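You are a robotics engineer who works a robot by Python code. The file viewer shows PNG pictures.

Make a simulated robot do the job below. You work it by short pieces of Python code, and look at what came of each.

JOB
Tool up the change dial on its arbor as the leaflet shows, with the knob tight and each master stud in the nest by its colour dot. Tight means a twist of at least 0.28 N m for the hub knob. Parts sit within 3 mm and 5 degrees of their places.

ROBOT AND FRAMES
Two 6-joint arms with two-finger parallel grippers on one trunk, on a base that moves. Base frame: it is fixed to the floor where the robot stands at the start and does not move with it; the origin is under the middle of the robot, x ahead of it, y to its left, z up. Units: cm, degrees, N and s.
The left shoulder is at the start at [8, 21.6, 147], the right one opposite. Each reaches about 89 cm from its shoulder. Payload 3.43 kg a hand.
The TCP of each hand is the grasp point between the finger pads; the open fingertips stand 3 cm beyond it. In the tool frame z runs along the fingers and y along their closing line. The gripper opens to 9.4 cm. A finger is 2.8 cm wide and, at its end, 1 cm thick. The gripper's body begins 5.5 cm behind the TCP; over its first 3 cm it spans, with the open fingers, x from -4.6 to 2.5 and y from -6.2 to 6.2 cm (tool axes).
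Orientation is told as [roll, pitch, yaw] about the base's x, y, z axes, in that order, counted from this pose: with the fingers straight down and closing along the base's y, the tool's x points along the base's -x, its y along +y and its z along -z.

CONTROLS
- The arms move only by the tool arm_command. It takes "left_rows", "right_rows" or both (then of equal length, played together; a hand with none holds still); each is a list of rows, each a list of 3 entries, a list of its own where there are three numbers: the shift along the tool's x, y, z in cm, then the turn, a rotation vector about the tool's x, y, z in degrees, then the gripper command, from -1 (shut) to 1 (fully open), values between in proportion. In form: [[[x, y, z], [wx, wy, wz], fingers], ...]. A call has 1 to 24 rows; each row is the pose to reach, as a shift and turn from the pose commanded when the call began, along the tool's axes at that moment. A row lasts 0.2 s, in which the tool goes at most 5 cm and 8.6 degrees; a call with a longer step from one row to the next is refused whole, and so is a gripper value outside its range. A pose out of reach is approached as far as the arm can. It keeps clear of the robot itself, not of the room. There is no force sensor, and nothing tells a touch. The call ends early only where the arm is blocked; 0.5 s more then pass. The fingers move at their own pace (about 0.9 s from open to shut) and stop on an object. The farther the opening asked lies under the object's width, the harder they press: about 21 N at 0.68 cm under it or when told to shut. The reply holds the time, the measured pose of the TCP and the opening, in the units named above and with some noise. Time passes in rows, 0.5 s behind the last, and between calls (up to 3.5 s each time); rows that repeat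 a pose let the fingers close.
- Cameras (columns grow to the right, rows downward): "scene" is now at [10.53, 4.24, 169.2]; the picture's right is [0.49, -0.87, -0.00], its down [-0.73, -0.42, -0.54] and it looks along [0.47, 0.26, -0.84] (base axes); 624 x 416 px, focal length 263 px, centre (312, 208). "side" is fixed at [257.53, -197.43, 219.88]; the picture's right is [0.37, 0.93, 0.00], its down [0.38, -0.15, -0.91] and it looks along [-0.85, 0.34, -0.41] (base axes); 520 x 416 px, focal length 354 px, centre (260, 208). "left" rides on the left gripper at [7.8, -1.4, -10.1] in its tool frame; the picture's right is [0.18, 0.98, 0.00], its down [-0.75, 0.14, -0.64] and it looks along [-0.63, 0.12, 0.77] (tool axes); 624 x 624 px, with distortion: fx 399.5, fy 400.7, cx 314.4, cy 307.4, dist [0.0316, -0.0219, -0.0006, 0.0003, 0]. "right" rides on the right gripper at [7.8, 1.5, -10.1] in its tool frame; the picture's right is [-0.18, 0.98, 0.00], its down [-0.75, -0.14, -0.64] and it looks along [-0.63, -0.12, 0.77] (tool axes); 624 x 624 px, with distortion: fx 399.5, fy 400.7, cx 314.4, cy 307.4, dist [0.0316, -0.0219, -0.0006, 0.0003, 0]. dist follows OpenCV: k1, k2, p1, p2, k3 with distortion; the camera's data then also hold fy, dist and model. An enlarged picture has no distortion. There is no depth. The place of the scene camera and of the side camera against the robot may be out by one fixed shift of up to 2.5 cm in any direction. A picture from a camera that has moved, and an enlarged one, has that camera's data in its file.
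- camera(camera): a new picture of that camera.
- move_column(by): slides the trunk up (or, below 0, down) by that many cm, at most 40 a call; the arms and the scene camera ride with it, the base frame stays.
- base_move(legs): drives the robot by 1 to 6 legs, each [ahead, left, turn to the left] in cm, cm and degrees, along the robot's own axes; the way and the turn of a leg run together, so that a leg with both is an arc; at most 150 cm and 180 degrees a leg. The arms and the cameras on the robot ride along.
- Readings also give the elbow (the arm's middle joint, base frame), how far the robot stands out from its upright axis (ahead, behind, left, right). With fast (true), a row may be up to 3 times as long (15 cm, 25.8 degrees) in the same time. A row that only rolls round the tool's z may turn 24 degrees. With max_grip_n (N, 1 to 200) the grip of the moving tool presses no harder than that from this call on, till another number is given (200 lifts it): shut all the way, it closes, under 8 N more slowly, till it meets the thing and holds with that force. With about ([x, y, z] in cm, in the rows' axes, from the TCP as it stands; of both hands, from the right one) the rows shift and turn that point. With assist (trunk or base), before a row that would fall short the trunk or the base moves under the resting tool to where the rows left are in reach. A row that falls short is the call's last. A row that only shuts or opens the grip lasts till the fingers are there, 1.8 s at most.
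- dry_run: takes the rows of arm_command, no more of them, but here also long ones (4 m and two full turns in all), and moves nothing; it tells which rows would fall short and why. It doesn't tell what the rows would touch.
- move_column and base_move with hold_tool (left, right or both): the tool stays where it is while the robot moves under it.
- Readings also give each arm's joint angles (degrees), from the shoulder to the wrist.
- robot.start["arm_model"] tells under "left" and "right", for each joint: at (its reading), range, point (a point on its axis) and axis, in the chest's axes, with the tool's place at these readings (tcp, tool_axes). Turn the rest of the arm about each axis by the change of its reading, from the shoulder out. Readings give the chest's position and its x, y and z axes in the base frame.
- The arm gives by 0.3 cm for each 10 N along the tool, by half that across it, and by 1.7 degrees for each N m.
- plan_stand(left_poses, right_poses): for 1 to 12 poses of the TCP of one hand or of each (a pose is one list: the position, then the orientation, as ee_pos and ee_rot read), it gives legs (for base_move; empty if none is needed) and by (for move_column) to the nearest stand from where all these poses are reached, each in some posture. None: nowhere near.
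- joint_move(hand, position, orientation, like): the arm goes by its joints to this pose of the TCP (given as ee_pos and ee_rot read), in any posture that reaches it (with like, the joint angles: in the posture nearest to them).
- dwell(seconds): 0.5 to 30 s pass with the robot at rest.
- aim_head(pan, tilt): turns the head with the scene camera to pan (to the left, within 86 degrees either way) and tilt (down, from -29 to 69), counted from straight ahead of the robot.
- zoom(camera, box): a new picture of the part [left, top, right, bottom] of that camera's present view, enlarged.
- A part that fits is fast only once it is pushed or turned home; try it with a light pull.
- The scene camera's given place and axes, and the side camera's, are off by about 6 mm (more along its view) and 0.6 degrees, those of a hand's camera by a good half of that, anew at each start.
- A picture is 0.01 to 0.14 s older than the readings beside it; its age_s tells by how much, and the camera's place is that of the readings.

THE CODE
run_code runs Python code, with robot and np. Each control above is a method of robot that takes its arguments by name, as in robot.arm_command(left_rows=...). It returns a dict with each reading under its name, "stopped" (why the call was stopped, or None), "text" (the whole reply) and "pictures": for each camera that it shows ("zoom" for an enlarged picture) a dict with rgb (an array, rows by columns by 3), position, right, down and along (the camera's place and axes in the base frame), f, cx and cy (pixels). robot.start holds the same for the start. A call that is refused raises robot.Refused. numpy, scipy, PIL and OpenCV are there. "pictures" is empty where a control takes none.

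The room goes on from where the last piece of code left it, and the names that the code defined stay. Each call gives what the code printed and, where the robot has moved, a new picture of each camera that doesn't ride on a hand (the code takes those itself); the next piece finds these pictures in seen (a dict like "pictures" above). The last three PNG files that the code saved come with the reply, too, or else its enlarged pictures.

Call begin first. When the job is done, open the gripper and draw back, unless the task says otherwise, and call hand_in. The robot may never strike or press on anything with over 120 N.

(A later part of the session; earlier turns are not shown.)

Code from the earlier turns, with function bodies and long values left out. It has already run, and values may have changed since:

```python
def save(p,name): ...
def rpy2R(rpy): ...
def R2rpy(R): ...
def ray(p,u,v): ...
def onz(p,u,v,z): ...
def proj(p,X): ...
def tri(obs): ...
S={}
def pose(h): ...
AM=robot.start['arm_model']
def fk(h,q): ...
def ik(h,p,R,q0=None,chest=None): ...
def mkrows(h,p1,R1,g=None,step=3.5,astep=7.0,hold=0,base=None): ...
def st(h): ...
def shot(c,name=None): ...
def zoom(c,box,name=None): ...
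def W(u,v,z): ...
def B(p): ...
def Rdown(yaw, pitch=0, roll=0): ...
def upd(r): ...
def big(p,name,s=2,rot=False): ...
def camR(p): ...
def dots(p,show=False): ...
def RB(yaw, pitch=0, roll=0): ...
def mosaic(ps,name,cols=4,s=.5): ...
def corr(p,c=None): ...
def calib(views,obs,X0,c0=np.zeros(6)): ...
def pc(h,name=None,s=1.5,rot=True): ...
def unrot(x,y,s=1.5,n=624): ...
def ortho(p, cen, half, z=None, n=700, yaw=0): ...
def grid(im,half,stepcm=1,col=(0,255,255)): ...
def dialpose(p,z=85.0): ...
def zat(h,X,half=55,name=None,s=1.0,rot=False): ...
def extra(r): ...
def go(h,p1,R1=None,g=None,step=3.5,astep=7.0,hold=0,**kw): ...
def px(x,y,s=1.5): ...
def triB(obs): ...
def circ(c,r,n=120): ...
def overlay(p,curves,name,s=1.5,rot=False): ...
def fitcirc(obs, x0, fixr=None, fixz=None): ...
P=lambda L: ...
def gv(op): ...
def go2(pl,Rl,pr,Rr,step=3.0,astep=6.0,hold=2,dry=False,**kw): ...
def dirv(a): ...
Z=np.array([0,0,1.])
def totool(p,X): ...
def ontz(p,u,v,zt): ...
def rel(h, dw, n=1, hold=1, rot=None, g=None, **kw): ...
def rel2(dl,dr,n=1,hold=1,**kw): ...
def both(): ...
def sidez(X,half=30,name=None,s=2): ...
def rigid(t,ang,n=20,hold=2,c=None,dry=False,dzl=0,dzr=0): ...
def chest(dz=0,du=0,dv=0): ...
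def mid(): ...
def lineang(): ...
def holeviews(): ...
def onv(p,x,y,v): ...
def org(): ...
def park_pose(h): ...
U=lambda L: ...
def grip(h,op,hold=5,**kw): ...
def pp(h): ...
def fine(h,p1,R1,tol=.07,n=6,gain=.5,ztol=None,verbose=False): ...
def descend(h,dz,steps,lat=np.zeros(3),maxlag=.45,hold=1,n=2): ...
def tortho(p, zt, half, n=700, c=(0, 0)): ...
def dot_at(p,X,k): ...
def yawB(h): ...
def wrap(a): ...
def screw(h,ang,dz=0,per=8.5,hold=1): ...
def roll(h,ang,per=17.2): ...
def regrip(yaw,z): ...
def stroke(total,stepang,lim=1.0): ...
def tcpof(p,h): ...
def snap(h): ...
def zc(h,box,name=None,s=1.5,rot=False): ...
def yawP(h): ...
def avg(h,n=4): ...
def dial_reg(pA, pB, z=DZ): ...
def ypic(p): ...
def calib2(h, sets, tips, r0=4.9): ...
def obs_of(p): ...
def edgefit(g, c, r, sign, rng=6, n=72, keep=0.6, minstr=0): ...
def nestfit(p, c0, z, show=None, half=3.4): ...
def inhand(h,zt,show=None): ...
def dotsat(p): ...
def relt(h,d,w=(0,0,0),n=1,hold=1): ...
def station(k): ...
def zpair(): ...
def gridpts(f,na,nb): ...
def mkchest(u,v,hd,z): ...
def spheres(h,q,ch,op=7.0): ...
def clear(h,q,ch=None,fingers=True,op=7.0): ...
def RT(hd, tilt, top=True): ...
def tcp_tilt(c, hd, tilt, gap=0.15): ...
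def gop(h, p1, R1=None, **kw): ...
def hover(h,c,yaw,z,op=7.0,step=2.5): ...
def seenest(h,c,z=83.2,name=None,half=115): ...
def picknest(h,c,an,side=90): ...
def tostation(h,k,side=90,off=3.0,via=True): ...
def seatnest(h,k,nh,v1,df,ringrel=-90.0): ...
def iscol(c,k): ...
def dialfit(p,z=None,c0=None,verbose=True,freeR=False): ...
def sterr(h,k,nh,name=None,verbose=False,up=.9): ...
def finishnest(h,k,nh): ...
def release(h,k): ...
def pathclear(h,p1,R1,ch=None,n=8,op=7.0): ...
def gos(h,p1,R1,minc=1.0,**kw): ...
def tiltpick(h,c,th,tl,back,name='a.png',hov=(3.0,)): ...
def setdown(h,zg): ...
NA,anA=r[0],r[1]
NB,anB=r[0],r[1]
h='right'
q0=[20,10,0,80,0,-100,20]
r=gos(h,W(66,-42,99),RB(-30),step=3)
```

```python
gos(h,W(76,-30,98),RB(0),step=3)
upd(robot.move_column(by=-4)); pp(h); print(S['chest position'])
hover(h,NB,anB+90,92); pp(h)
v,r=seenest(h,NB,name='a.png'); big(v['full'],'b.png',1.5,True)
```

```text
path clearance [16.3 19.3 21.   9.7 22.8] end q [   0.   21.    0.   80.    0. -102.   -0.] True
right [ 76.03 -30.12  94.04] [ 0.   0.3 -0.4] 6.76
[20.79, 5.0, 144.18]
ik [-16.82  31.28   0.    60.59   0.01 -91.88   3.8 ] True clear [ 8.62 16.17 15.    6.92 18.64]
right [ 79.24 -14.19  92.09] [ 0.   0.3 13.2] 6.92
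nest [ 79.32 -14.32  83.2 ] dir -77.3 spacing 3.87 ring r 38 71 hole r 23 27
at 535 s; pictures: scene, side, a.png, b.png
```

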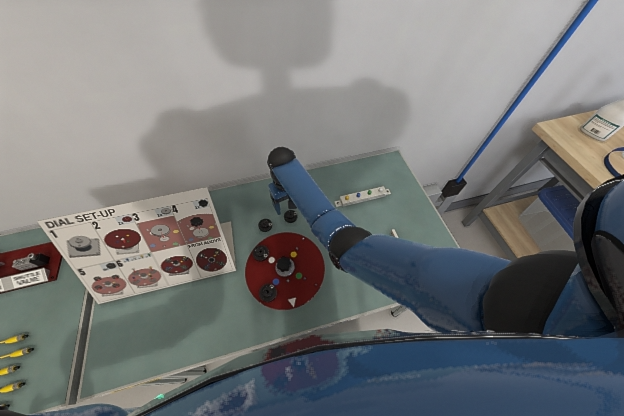

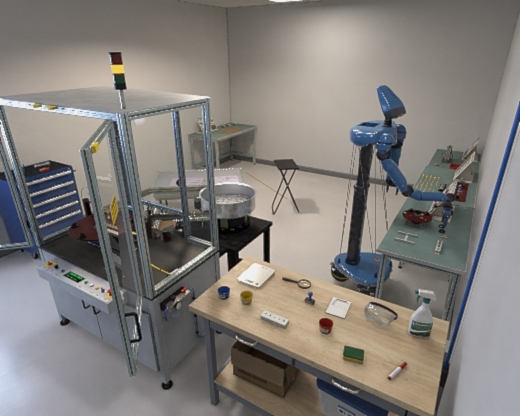

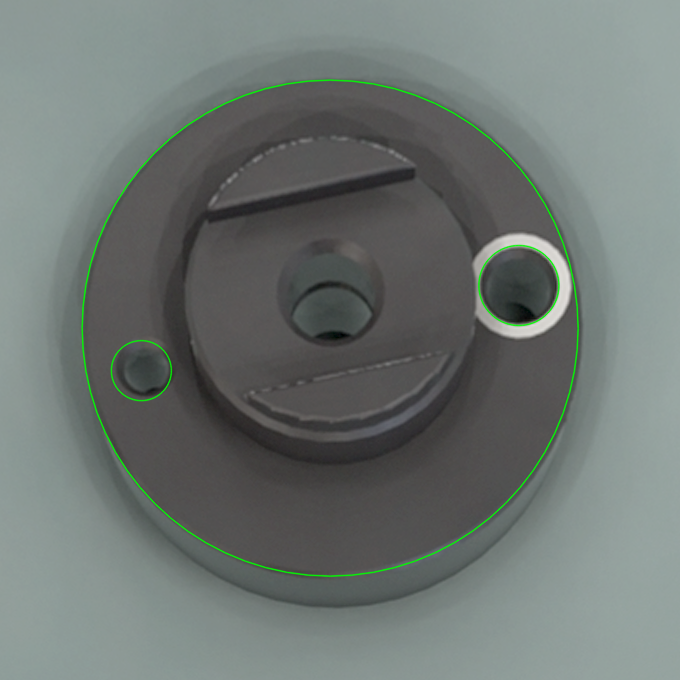

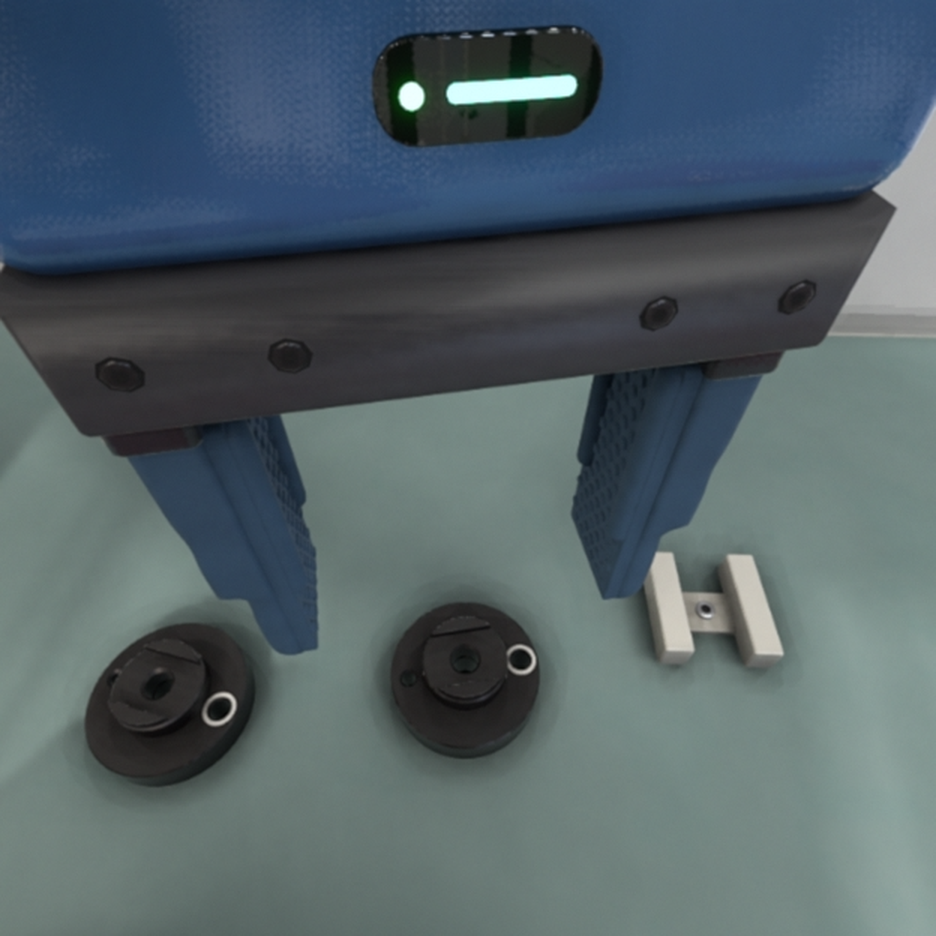

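```python
NB=r[0]; anB=r[1]
zt=picknest(h,NB,anB); print('zt',zt)
ct,an,ct2=inhand(h,zt,'a.png'); pc(h,'b.png')
```

```text
nest [ 79.21 -14.38  83.2 ] dir -77.6 spacing 3.891 ring r 38 72 hole r 24 38
right [ 79.1  -14.38  85.1 ] [ 0.2 -0.5 12.7] 6.92
nest [ 79.17 -14.4   83.2 ] dir -77.3 spacing 3.886 ring r 39 71 hole r 23 32
before closing [-0.1  -0.07  2.05]
right [ 79.16 -14.33  85.27] [ 0.2 -0.5 12.7] 4.96
right [ 79.   -14.28  87.96] [ 0.2 -0.4 12.7] 4.96
zt 2.078274808718021
nest [ 0.03 -0.02 -2.08] dir -89.9 spacing 3.782 ring r 39 72 hole r 23 35
in hand [-0.03 -0.02  2.08] by size [-0.07 -0.03  2.14] ring dir rel. to yaw -89.9
at 542 s; pictures: scene, side, a.png, b.png
```

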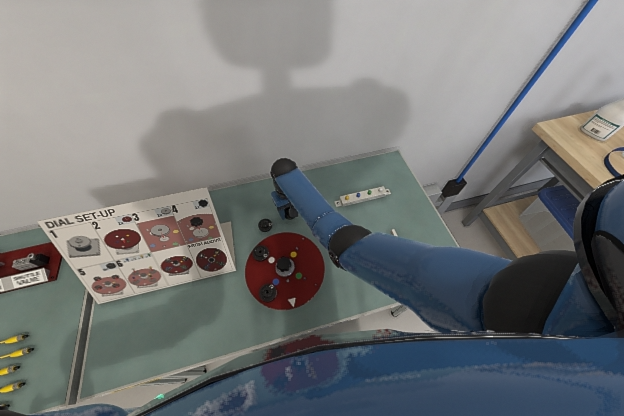

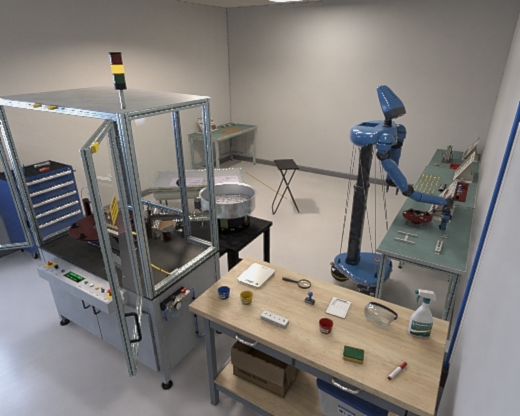

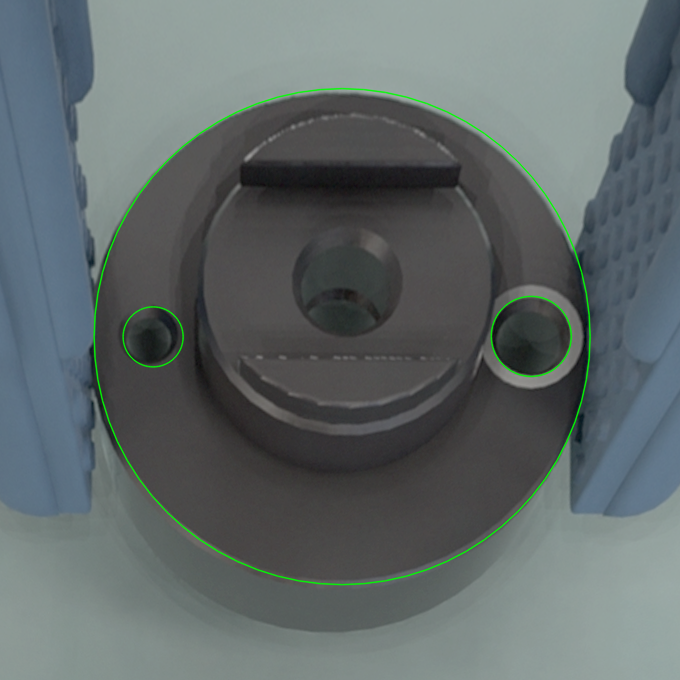

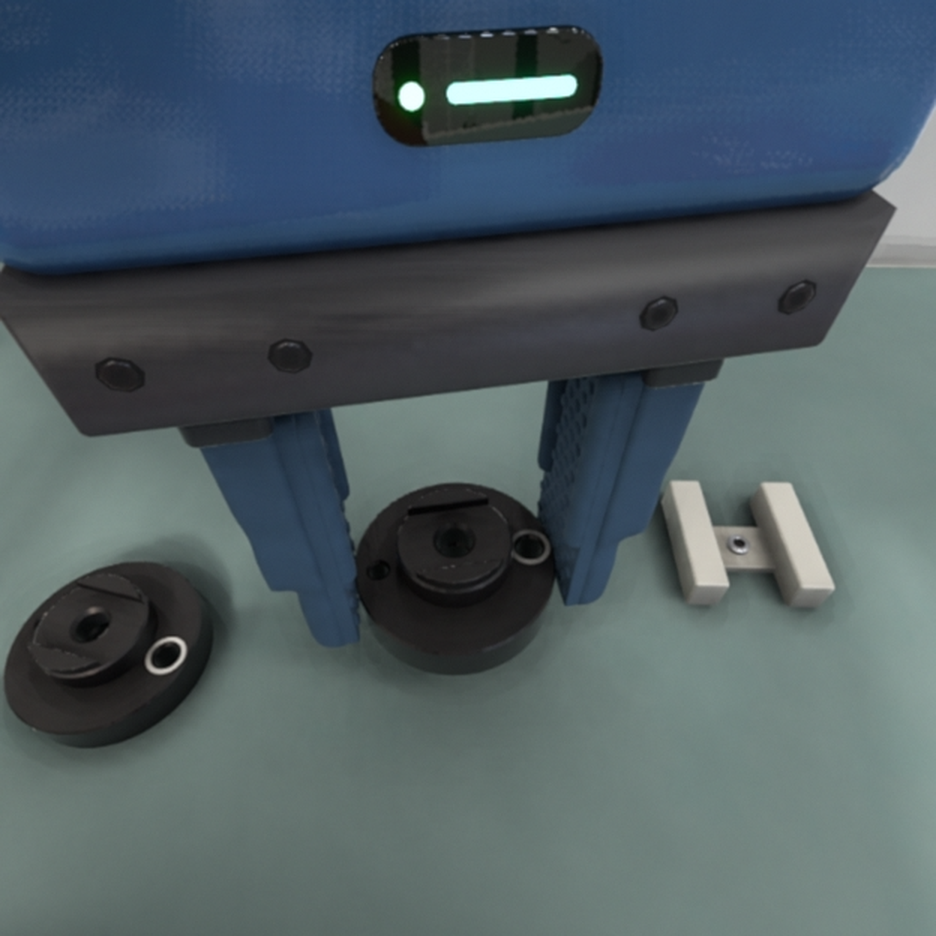

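```python
nh=np.array([-0.04,-0.02,2.08])
v1,df=tostation(h,'yellow'); print(S['right_joint angles'])
```

```text
right [ 62.17 -16.85  94.5 ] [  -0.3    0.  -135. ] 4.96
dial [58.01 -8.45 89.58] rot 0.08 R 11.945 mad 0.004 {'yellow': 40, 'rim': 21, 'green': 40, 'white': 22}
[-20.6, 3.1, 0.0, 105.9, 0.2, -109.3, 155.6]
at 549 s; pictures: scene, side, a.png, b.png
```

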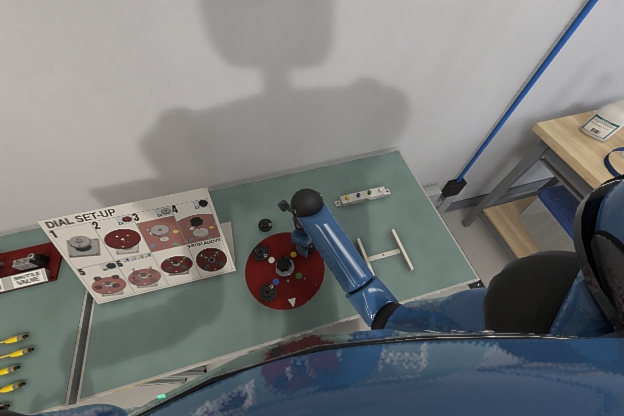

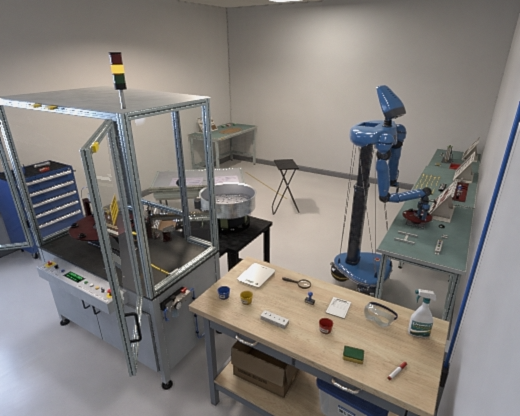

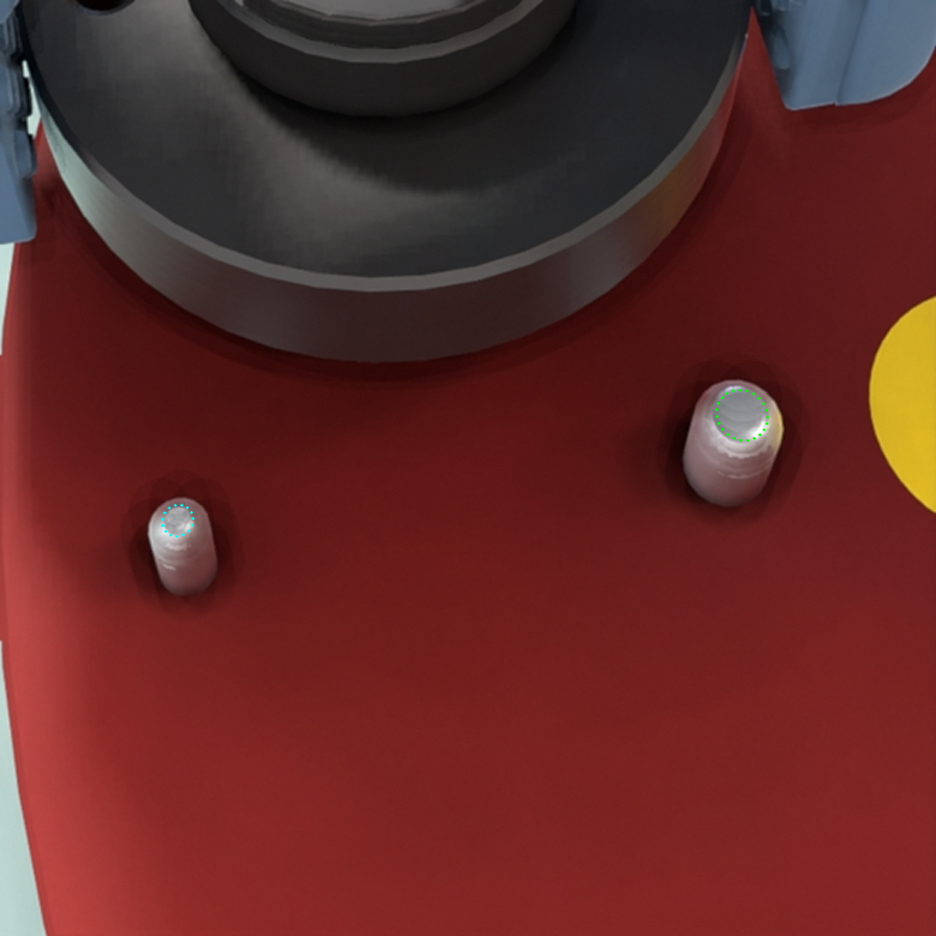

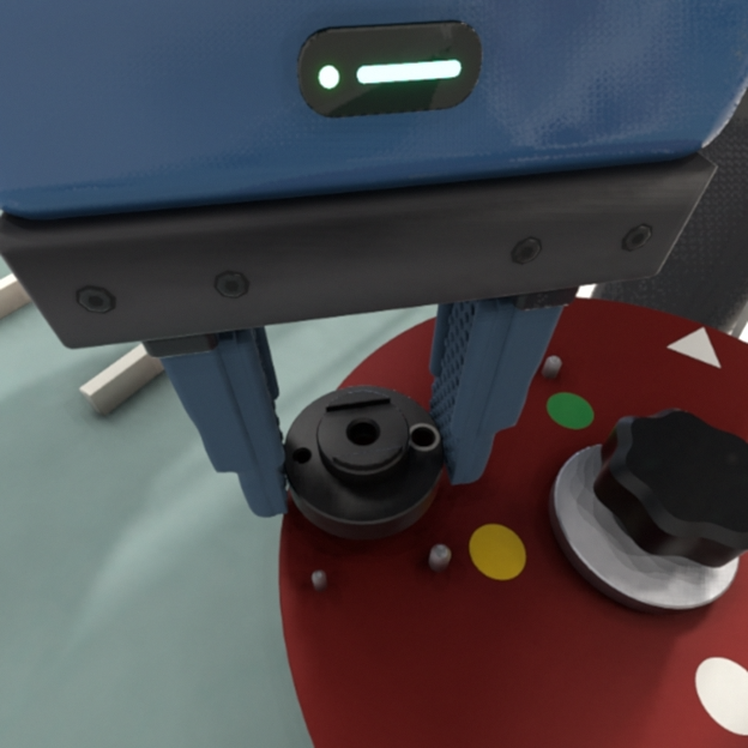

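```python
e=seatnest(h,'yellow',nh,v1,df); print(e)
```

```text
err [-0.06  0.16  1.61] yaw -135.14 dial z 89.61
  err [-0.01  0.02  1.54] yaw -135.09 dial z 89.66
   [ 64.2  -14.88  93.81] lag -0.04 [  -0.3   -0.1 -135. ] 4.96
   [ 64.32 -14.99  93.69] lag 0.13 [  -0.3   -0.1 -135. ] 4.96
   [ 64.13 -14.74  93.54] lag 0.26 [  -0.4   -0.2 -135. ] 4.96
   [ 64.17 -14.82  93.1 ] lag 0.11 [  -0.5   -0.4 -134.8] 4.96
   [ 64.17 -14.83  92.89] lag 0.19 [  -0.4   -0.1 -134.9] 4.96
  err [0.06 0.01 0.21] yaw -134.93 dial z 89.57
[0.06 0.01 0.21]
at 555 s; pictures: scene, side, a.png
```

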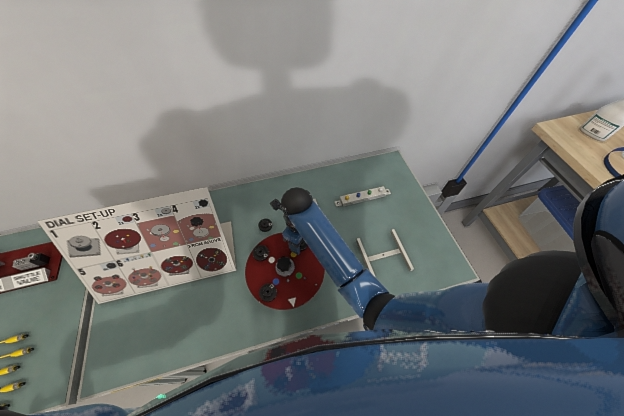

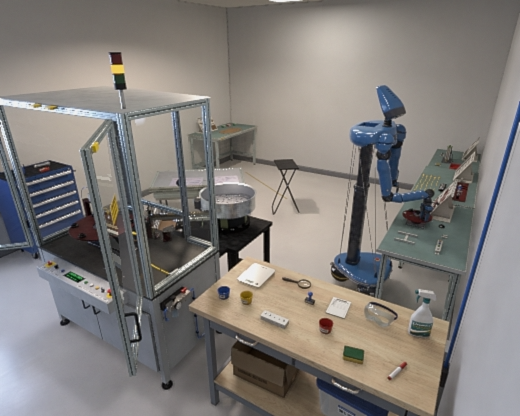

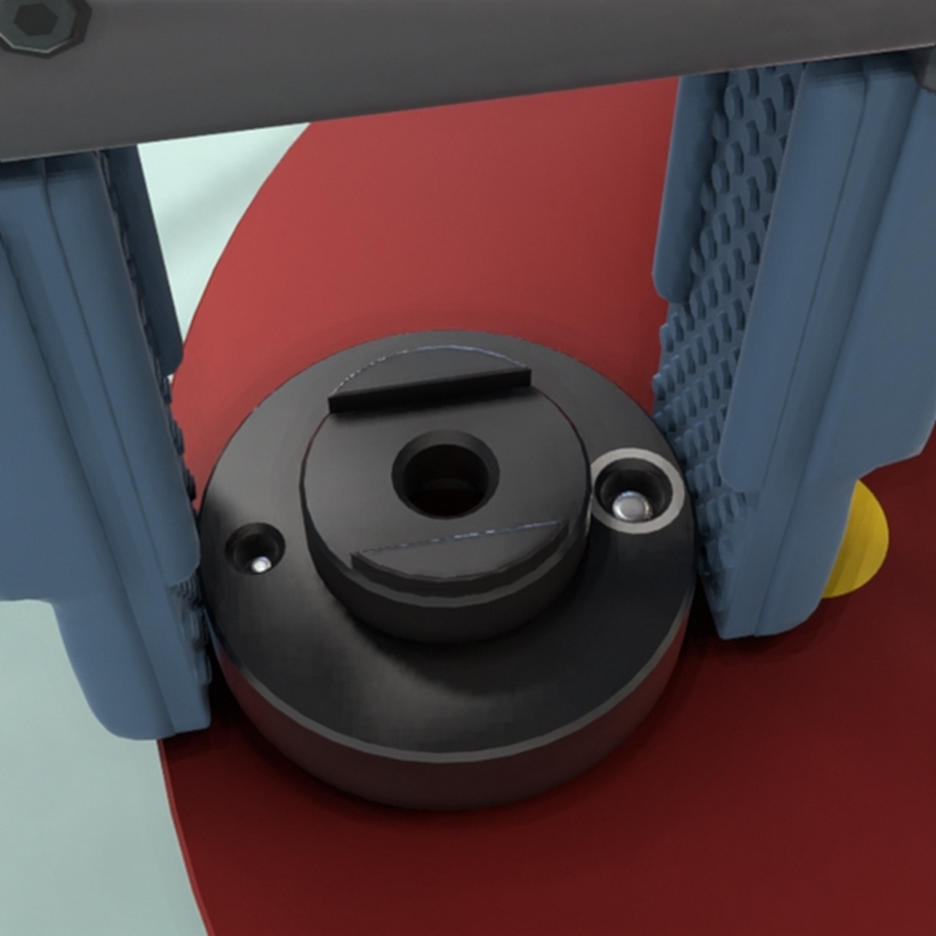

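```python
release(h,'yellow'); pc(h,'b.png')
```

```text
err [0.06 0.01 0.18] yaw -135.0 dial z 89.61
right [ 64.3  -14.84  97.63] [  -0.1   -0.3 -134.9] 6.16
dial [57.87 -8.63 89.6 ] rot 0.05 R 11.965 mad 0.005 {'yellow': 40, 'rim': 35, 'blue': 9, 'white': 40}
nest [ 64.14 -14.88  90.8 ] dir 135.0 spacing 3.843 ring r 38 72 hole r 24 36
off station [ 0.04 -0.03  1.2 ]
at 560 s; pictures: scene, side, a.png, b.png
```

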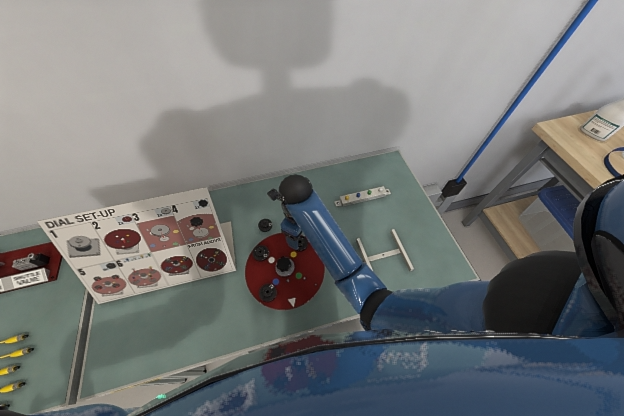

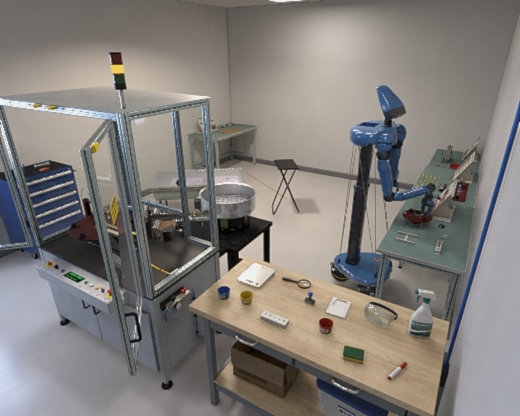

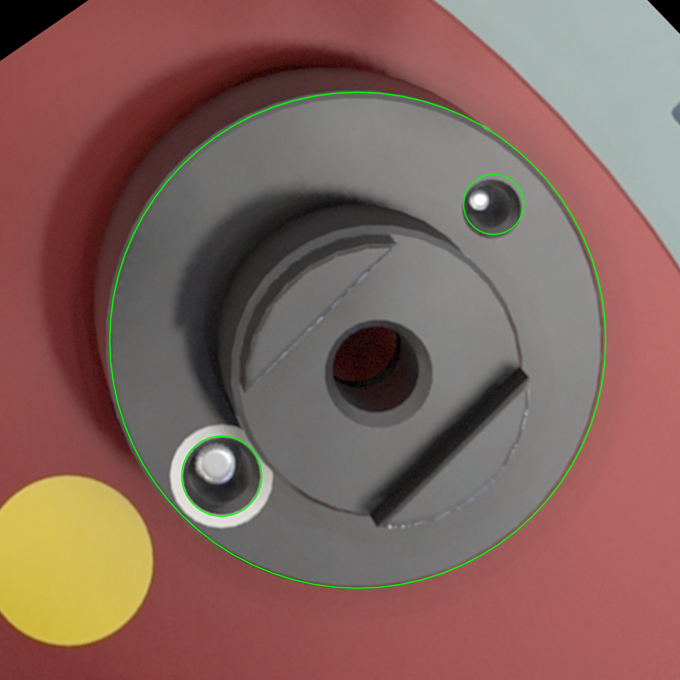

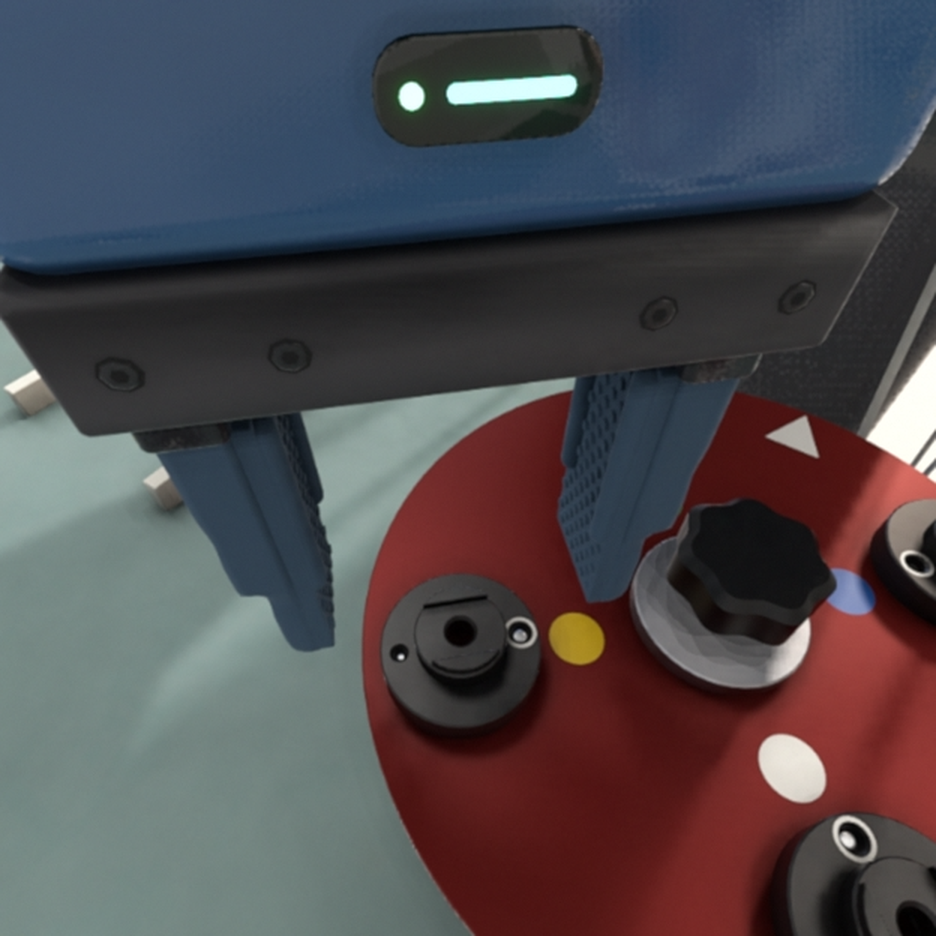

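```python
gos(h,W(77,-8,97.5),RB(anA+90),step=3)
hover(h,NA,anA+90,91.5); pp(h)
v,r=seenest(h,NA,name='a.png'); big(v['full'],'b.png',1.5,True)
```

```text
path clearance [ 9.  18.4 20.5  2.4 20.8] end q [ -24.   32.    0.   70.    0. -102.   38.] True
ik [-26.51  37.18   0.    49.43   0.02 -86.62  40.22] True clear [ 6.26 17.36 14.5   5.65 19.74]
right [78.19 -4.74 91.45] [ -0.2   0.  -14. ] 6.95
nest [78.   -4.78 83.2 ] dir -102.4 spacing 3.859 ring r 38 72 hole r 23 25
at 565 s; pictures: scene, side, a.png, b.png
```

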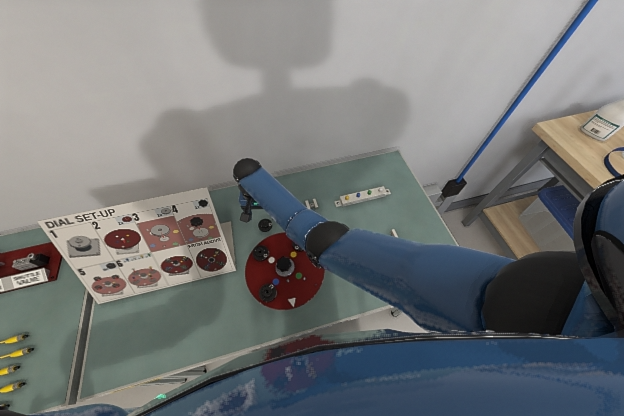

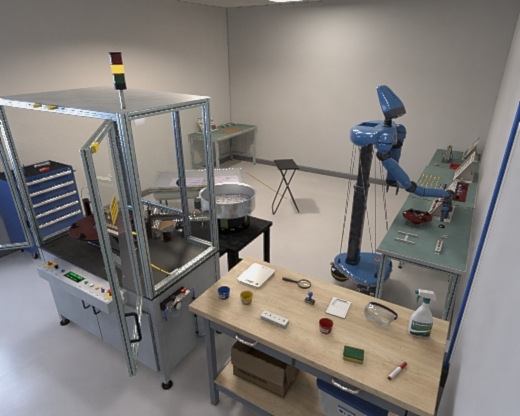

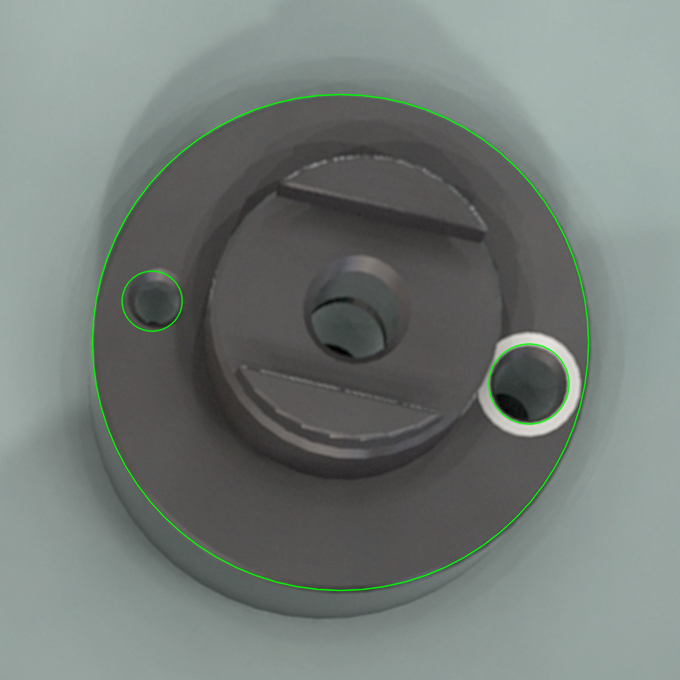

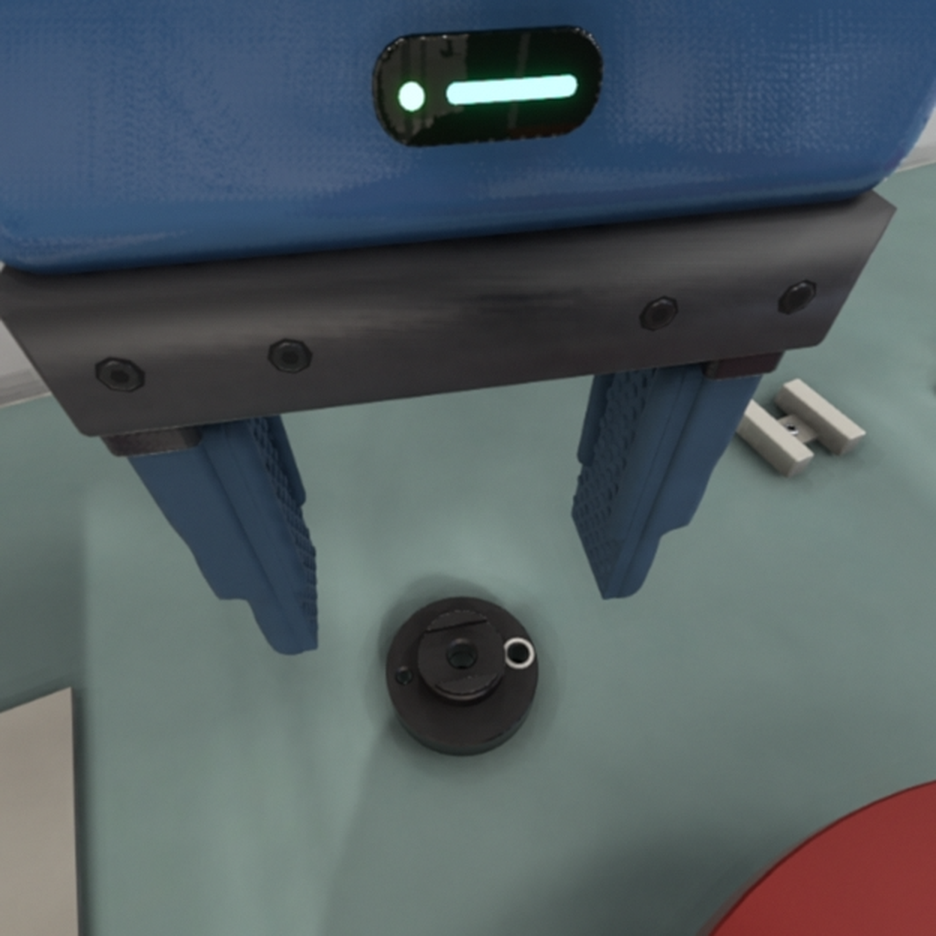

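```python
NA=r[0]; anA=-103.0
upd(robot.move_column(by=-2)); pp(h); print(S['chest position'])
print(ik(h,NA*[1,1,0]+85.2*Z,RB(anA+90)))
zt=picknest(h,NA,anA); print('zt',zt)
ct,an,ct2=inhand(h,zt,'a.png'); pc(h,'b.png')
```

```text
right [78.05 -4.79 89.5 ] [  0.    0.  -13.8] 6.95
[20.79, 5.05, 142.31]
(array([-26.58,  40.69,   0.  ,  34.74,   0.02, -75.44,  39.48]), True)
nest [78.   -4.79 83.2 ] dir -102.4 spacing 3.883 ring r 38 69 hole r 23 27
right [77.95 -4.66 85.01] [ -0.1   0.1 -12.4] 6.95
nest [78.09 -4.76 83.2 ] dir -103.4 spacing 3.798 ring r 38 68 hole r 29 52
before closing [-0.    0.    1.78]
right [77.95 -4.82 84.99] [  0.    0.1 -12.4] 4.96
right [77.91 -4.89 88.12] [  0.    0.2 -12.4] 4.96
zt 1.8187809965036195
nest [-0.07  0.04 -1.82] dir -90.5 spacing 3.848 ring r 38 65 hole r 24 31
in hand [0.07 0.04 1.82] by size [0.16 0.06 1.66] ring dir rel. to yaw -90.5
at 573 s; pictures: scene, side, a.png, b.png
```

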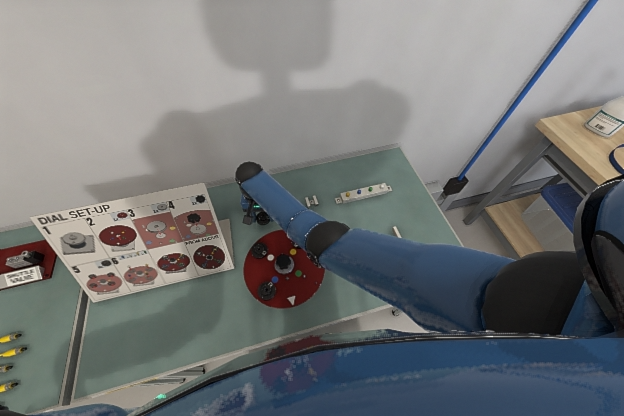

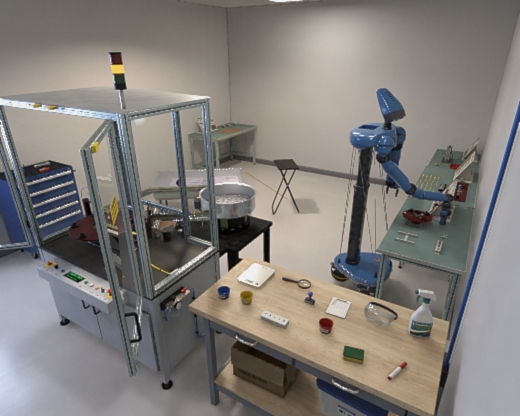

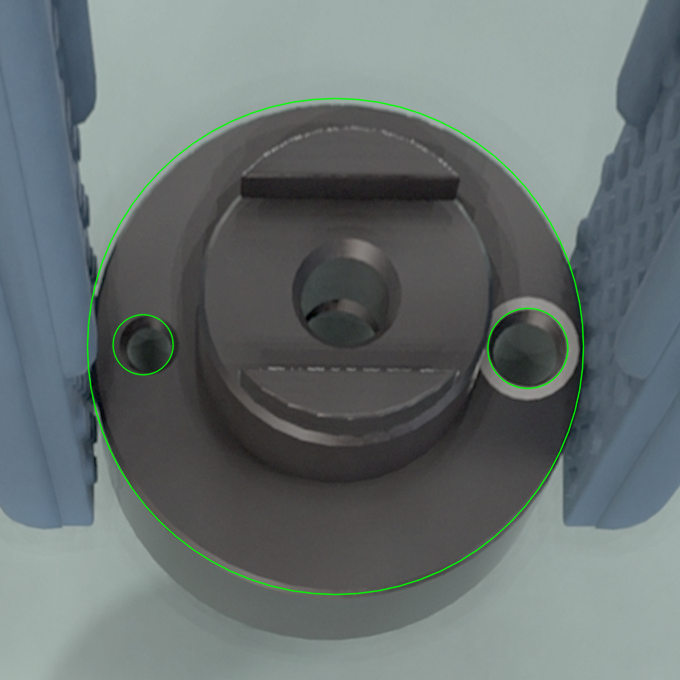

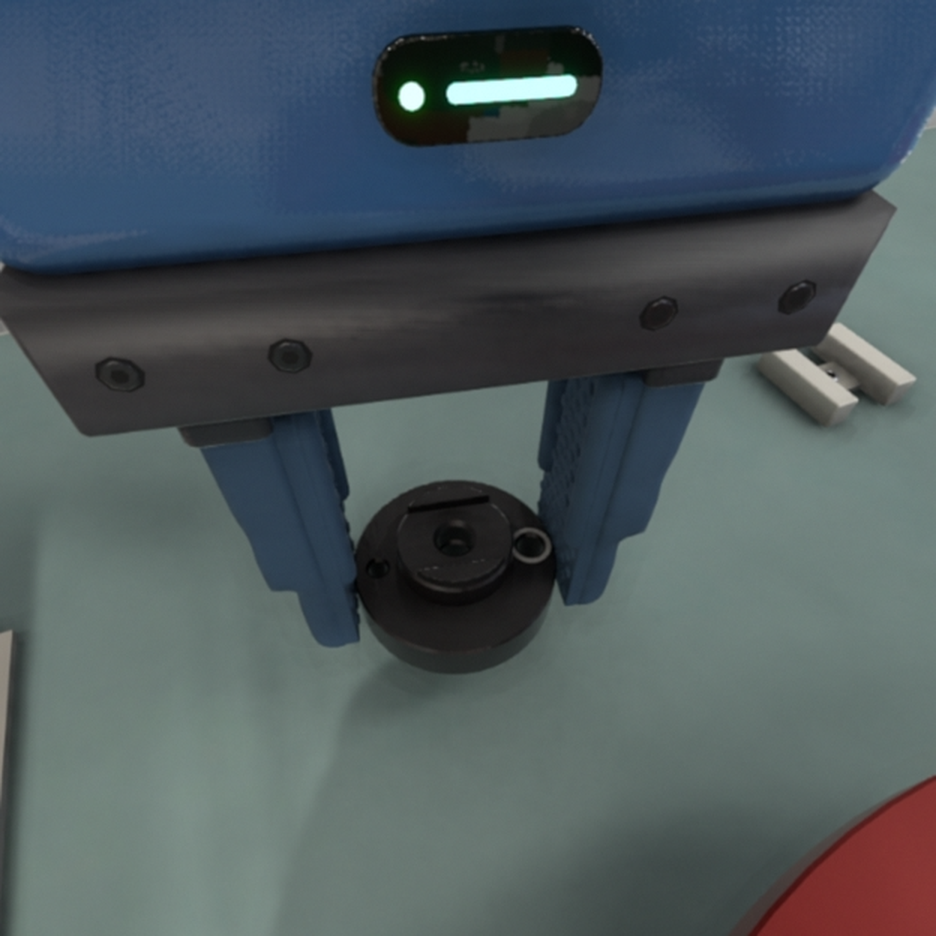

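```python
nh=np.array([-0.03,0.0,1.98])
gop(h,W(78,-5,93.5),pose(h)[1],step=2.5)
upd(robot.move_column(by=4.5)); pp(h); print(S['chest position'])
gos(h,W(70,-20,98),RB(50),step=3)
gos(h,W(54,-21,97.5),RB(120),step=3); pp(h)
v1,df=tostation(h,'green',via=False); print(S['right_joint angles'])
```

```text
right [78.47 -4.83 98.02] [  0.    0.2 -12.4] 4.96
[20.76, 5.09, 146.53]
  path clearance [ 7.6 17.9 21.   2.8 21. ] end q [ -13.   14.    0.   94.    0. -108.  -37.] True
  path clearance [10.3 26.6 20.5  2.3 27.2] end q [ -19.  -11.    0.  121.    0. -111. -102.] True
right [ 53.78 -20.83  97.52] [  0.1  -0.2 120.1] 4.96
right [ 49.74 -12.7   94.33] [  0.1  -0.1 135.3] 4.96
dial [58.04 -8.53 89.53] rot 0.12 R 11.942 mad 0.005 {'yellow': 23, 'rim': 26, 'blue': 40, 'green': 40}
[-37.9, -11.7, 0.0, 116.6, 0.0, -105.1, -97.3]
at 582 s; pictures: scene, side, a.png, b.png
```

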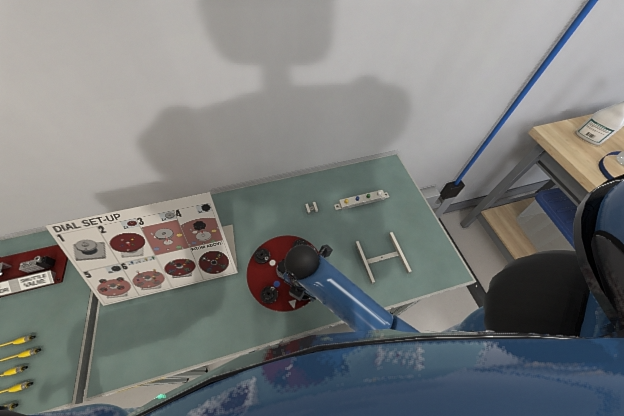

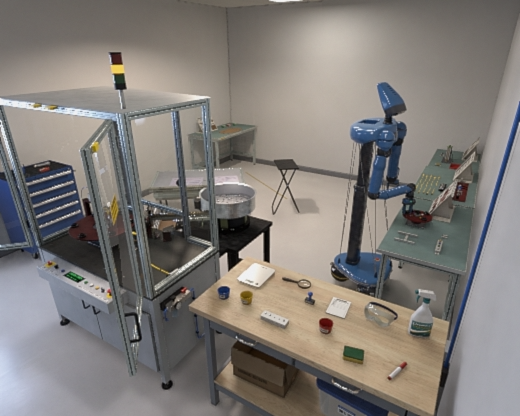

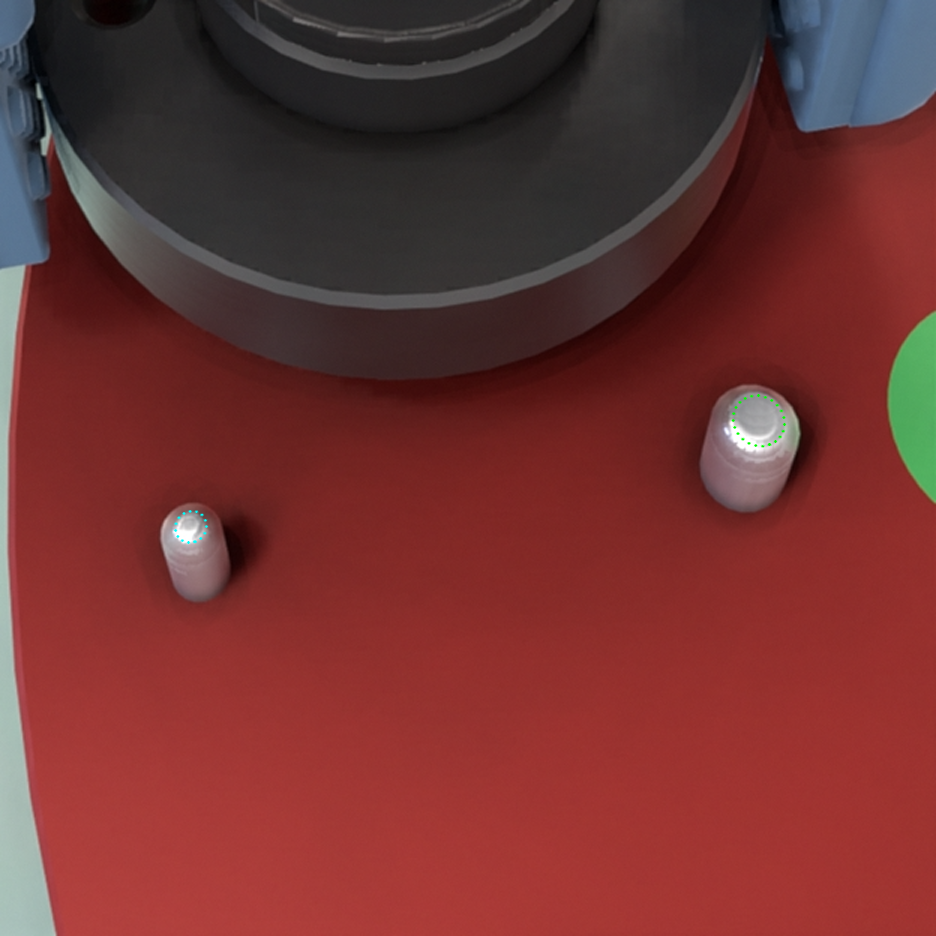

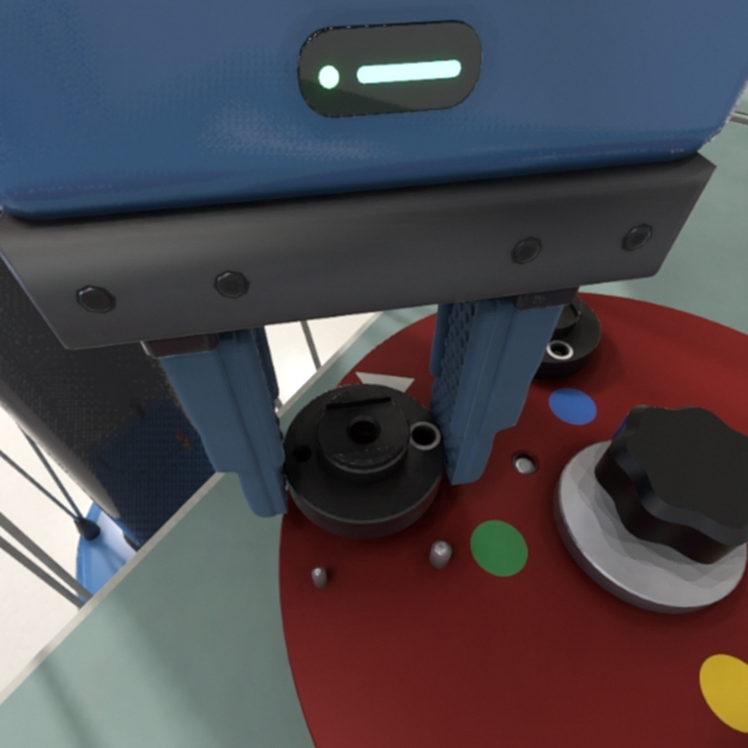

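```python
e=seatnest(h,'green',nh,v1,df); print(e)
```

```text
err [0.01 0.14 1.58] yaw 135.12 dial z 89.67
  err [-0.03 -0.01  1.59] yaw 135.09 dial z 89.61
   [ 51.82 -14.81  93.77] lag 0.09 [  0.1  -0.1 135.3] 4.96
   [ 51.59 -14.86  93.64] lag 0.26 [  0.1  -0.1 135.3] 4.96
   [ 51.64 -14.82  93.46] lag 0.37 [  0.   -0.2 135.3] 4.96
   [ 51.73 -14.77  92.95] lag 0.16 [  0.   -0.1 135.3] 4.96
   [ 51.69 -14.72  92.68] lag 0.19 [  0.   -0.1 135.2] 4.96
  err [ 0.06 -0.01  0.19] yaw 135.17 dial z 89.59
[ 0.06 -0.01  0.19]
at 588 s; pictures: scene, side, a.png
```

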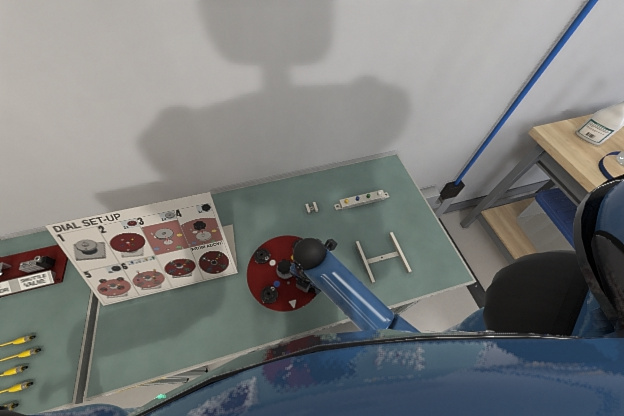

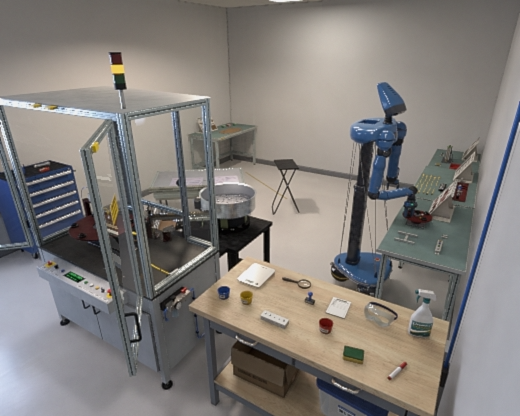

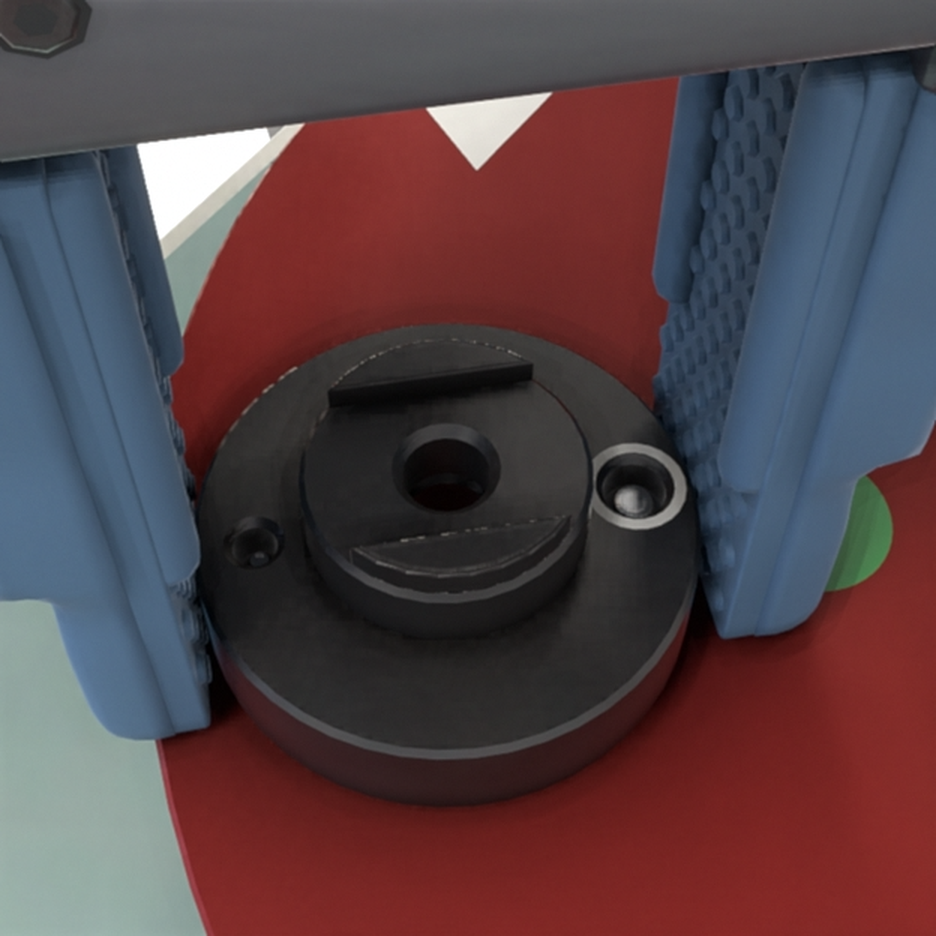

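```python
release(h,'green'); pc(h,'b.png')
```

```text
err [ 0.06 -0.01  0.17] yaw 135.1 dial z 89.59
right [ 51.52 -15.    97.54] [  0.2   0.  135.2] 6.17
dial [57.96 -8.57 89.68] rot 0.09 R 11.954 mad 0.005 {'yellow': 40, 'rim': 39, 'green': 40, 'white': 29}
nest [ 51.66 -14.83  90.88] dir 43.8 spacing 3.92 ring r 38 72 hole r 17 30
off station [-0.09 -0.03  1.2 ]
at 592 s; pictures: scene, side, a.png, b.png
```

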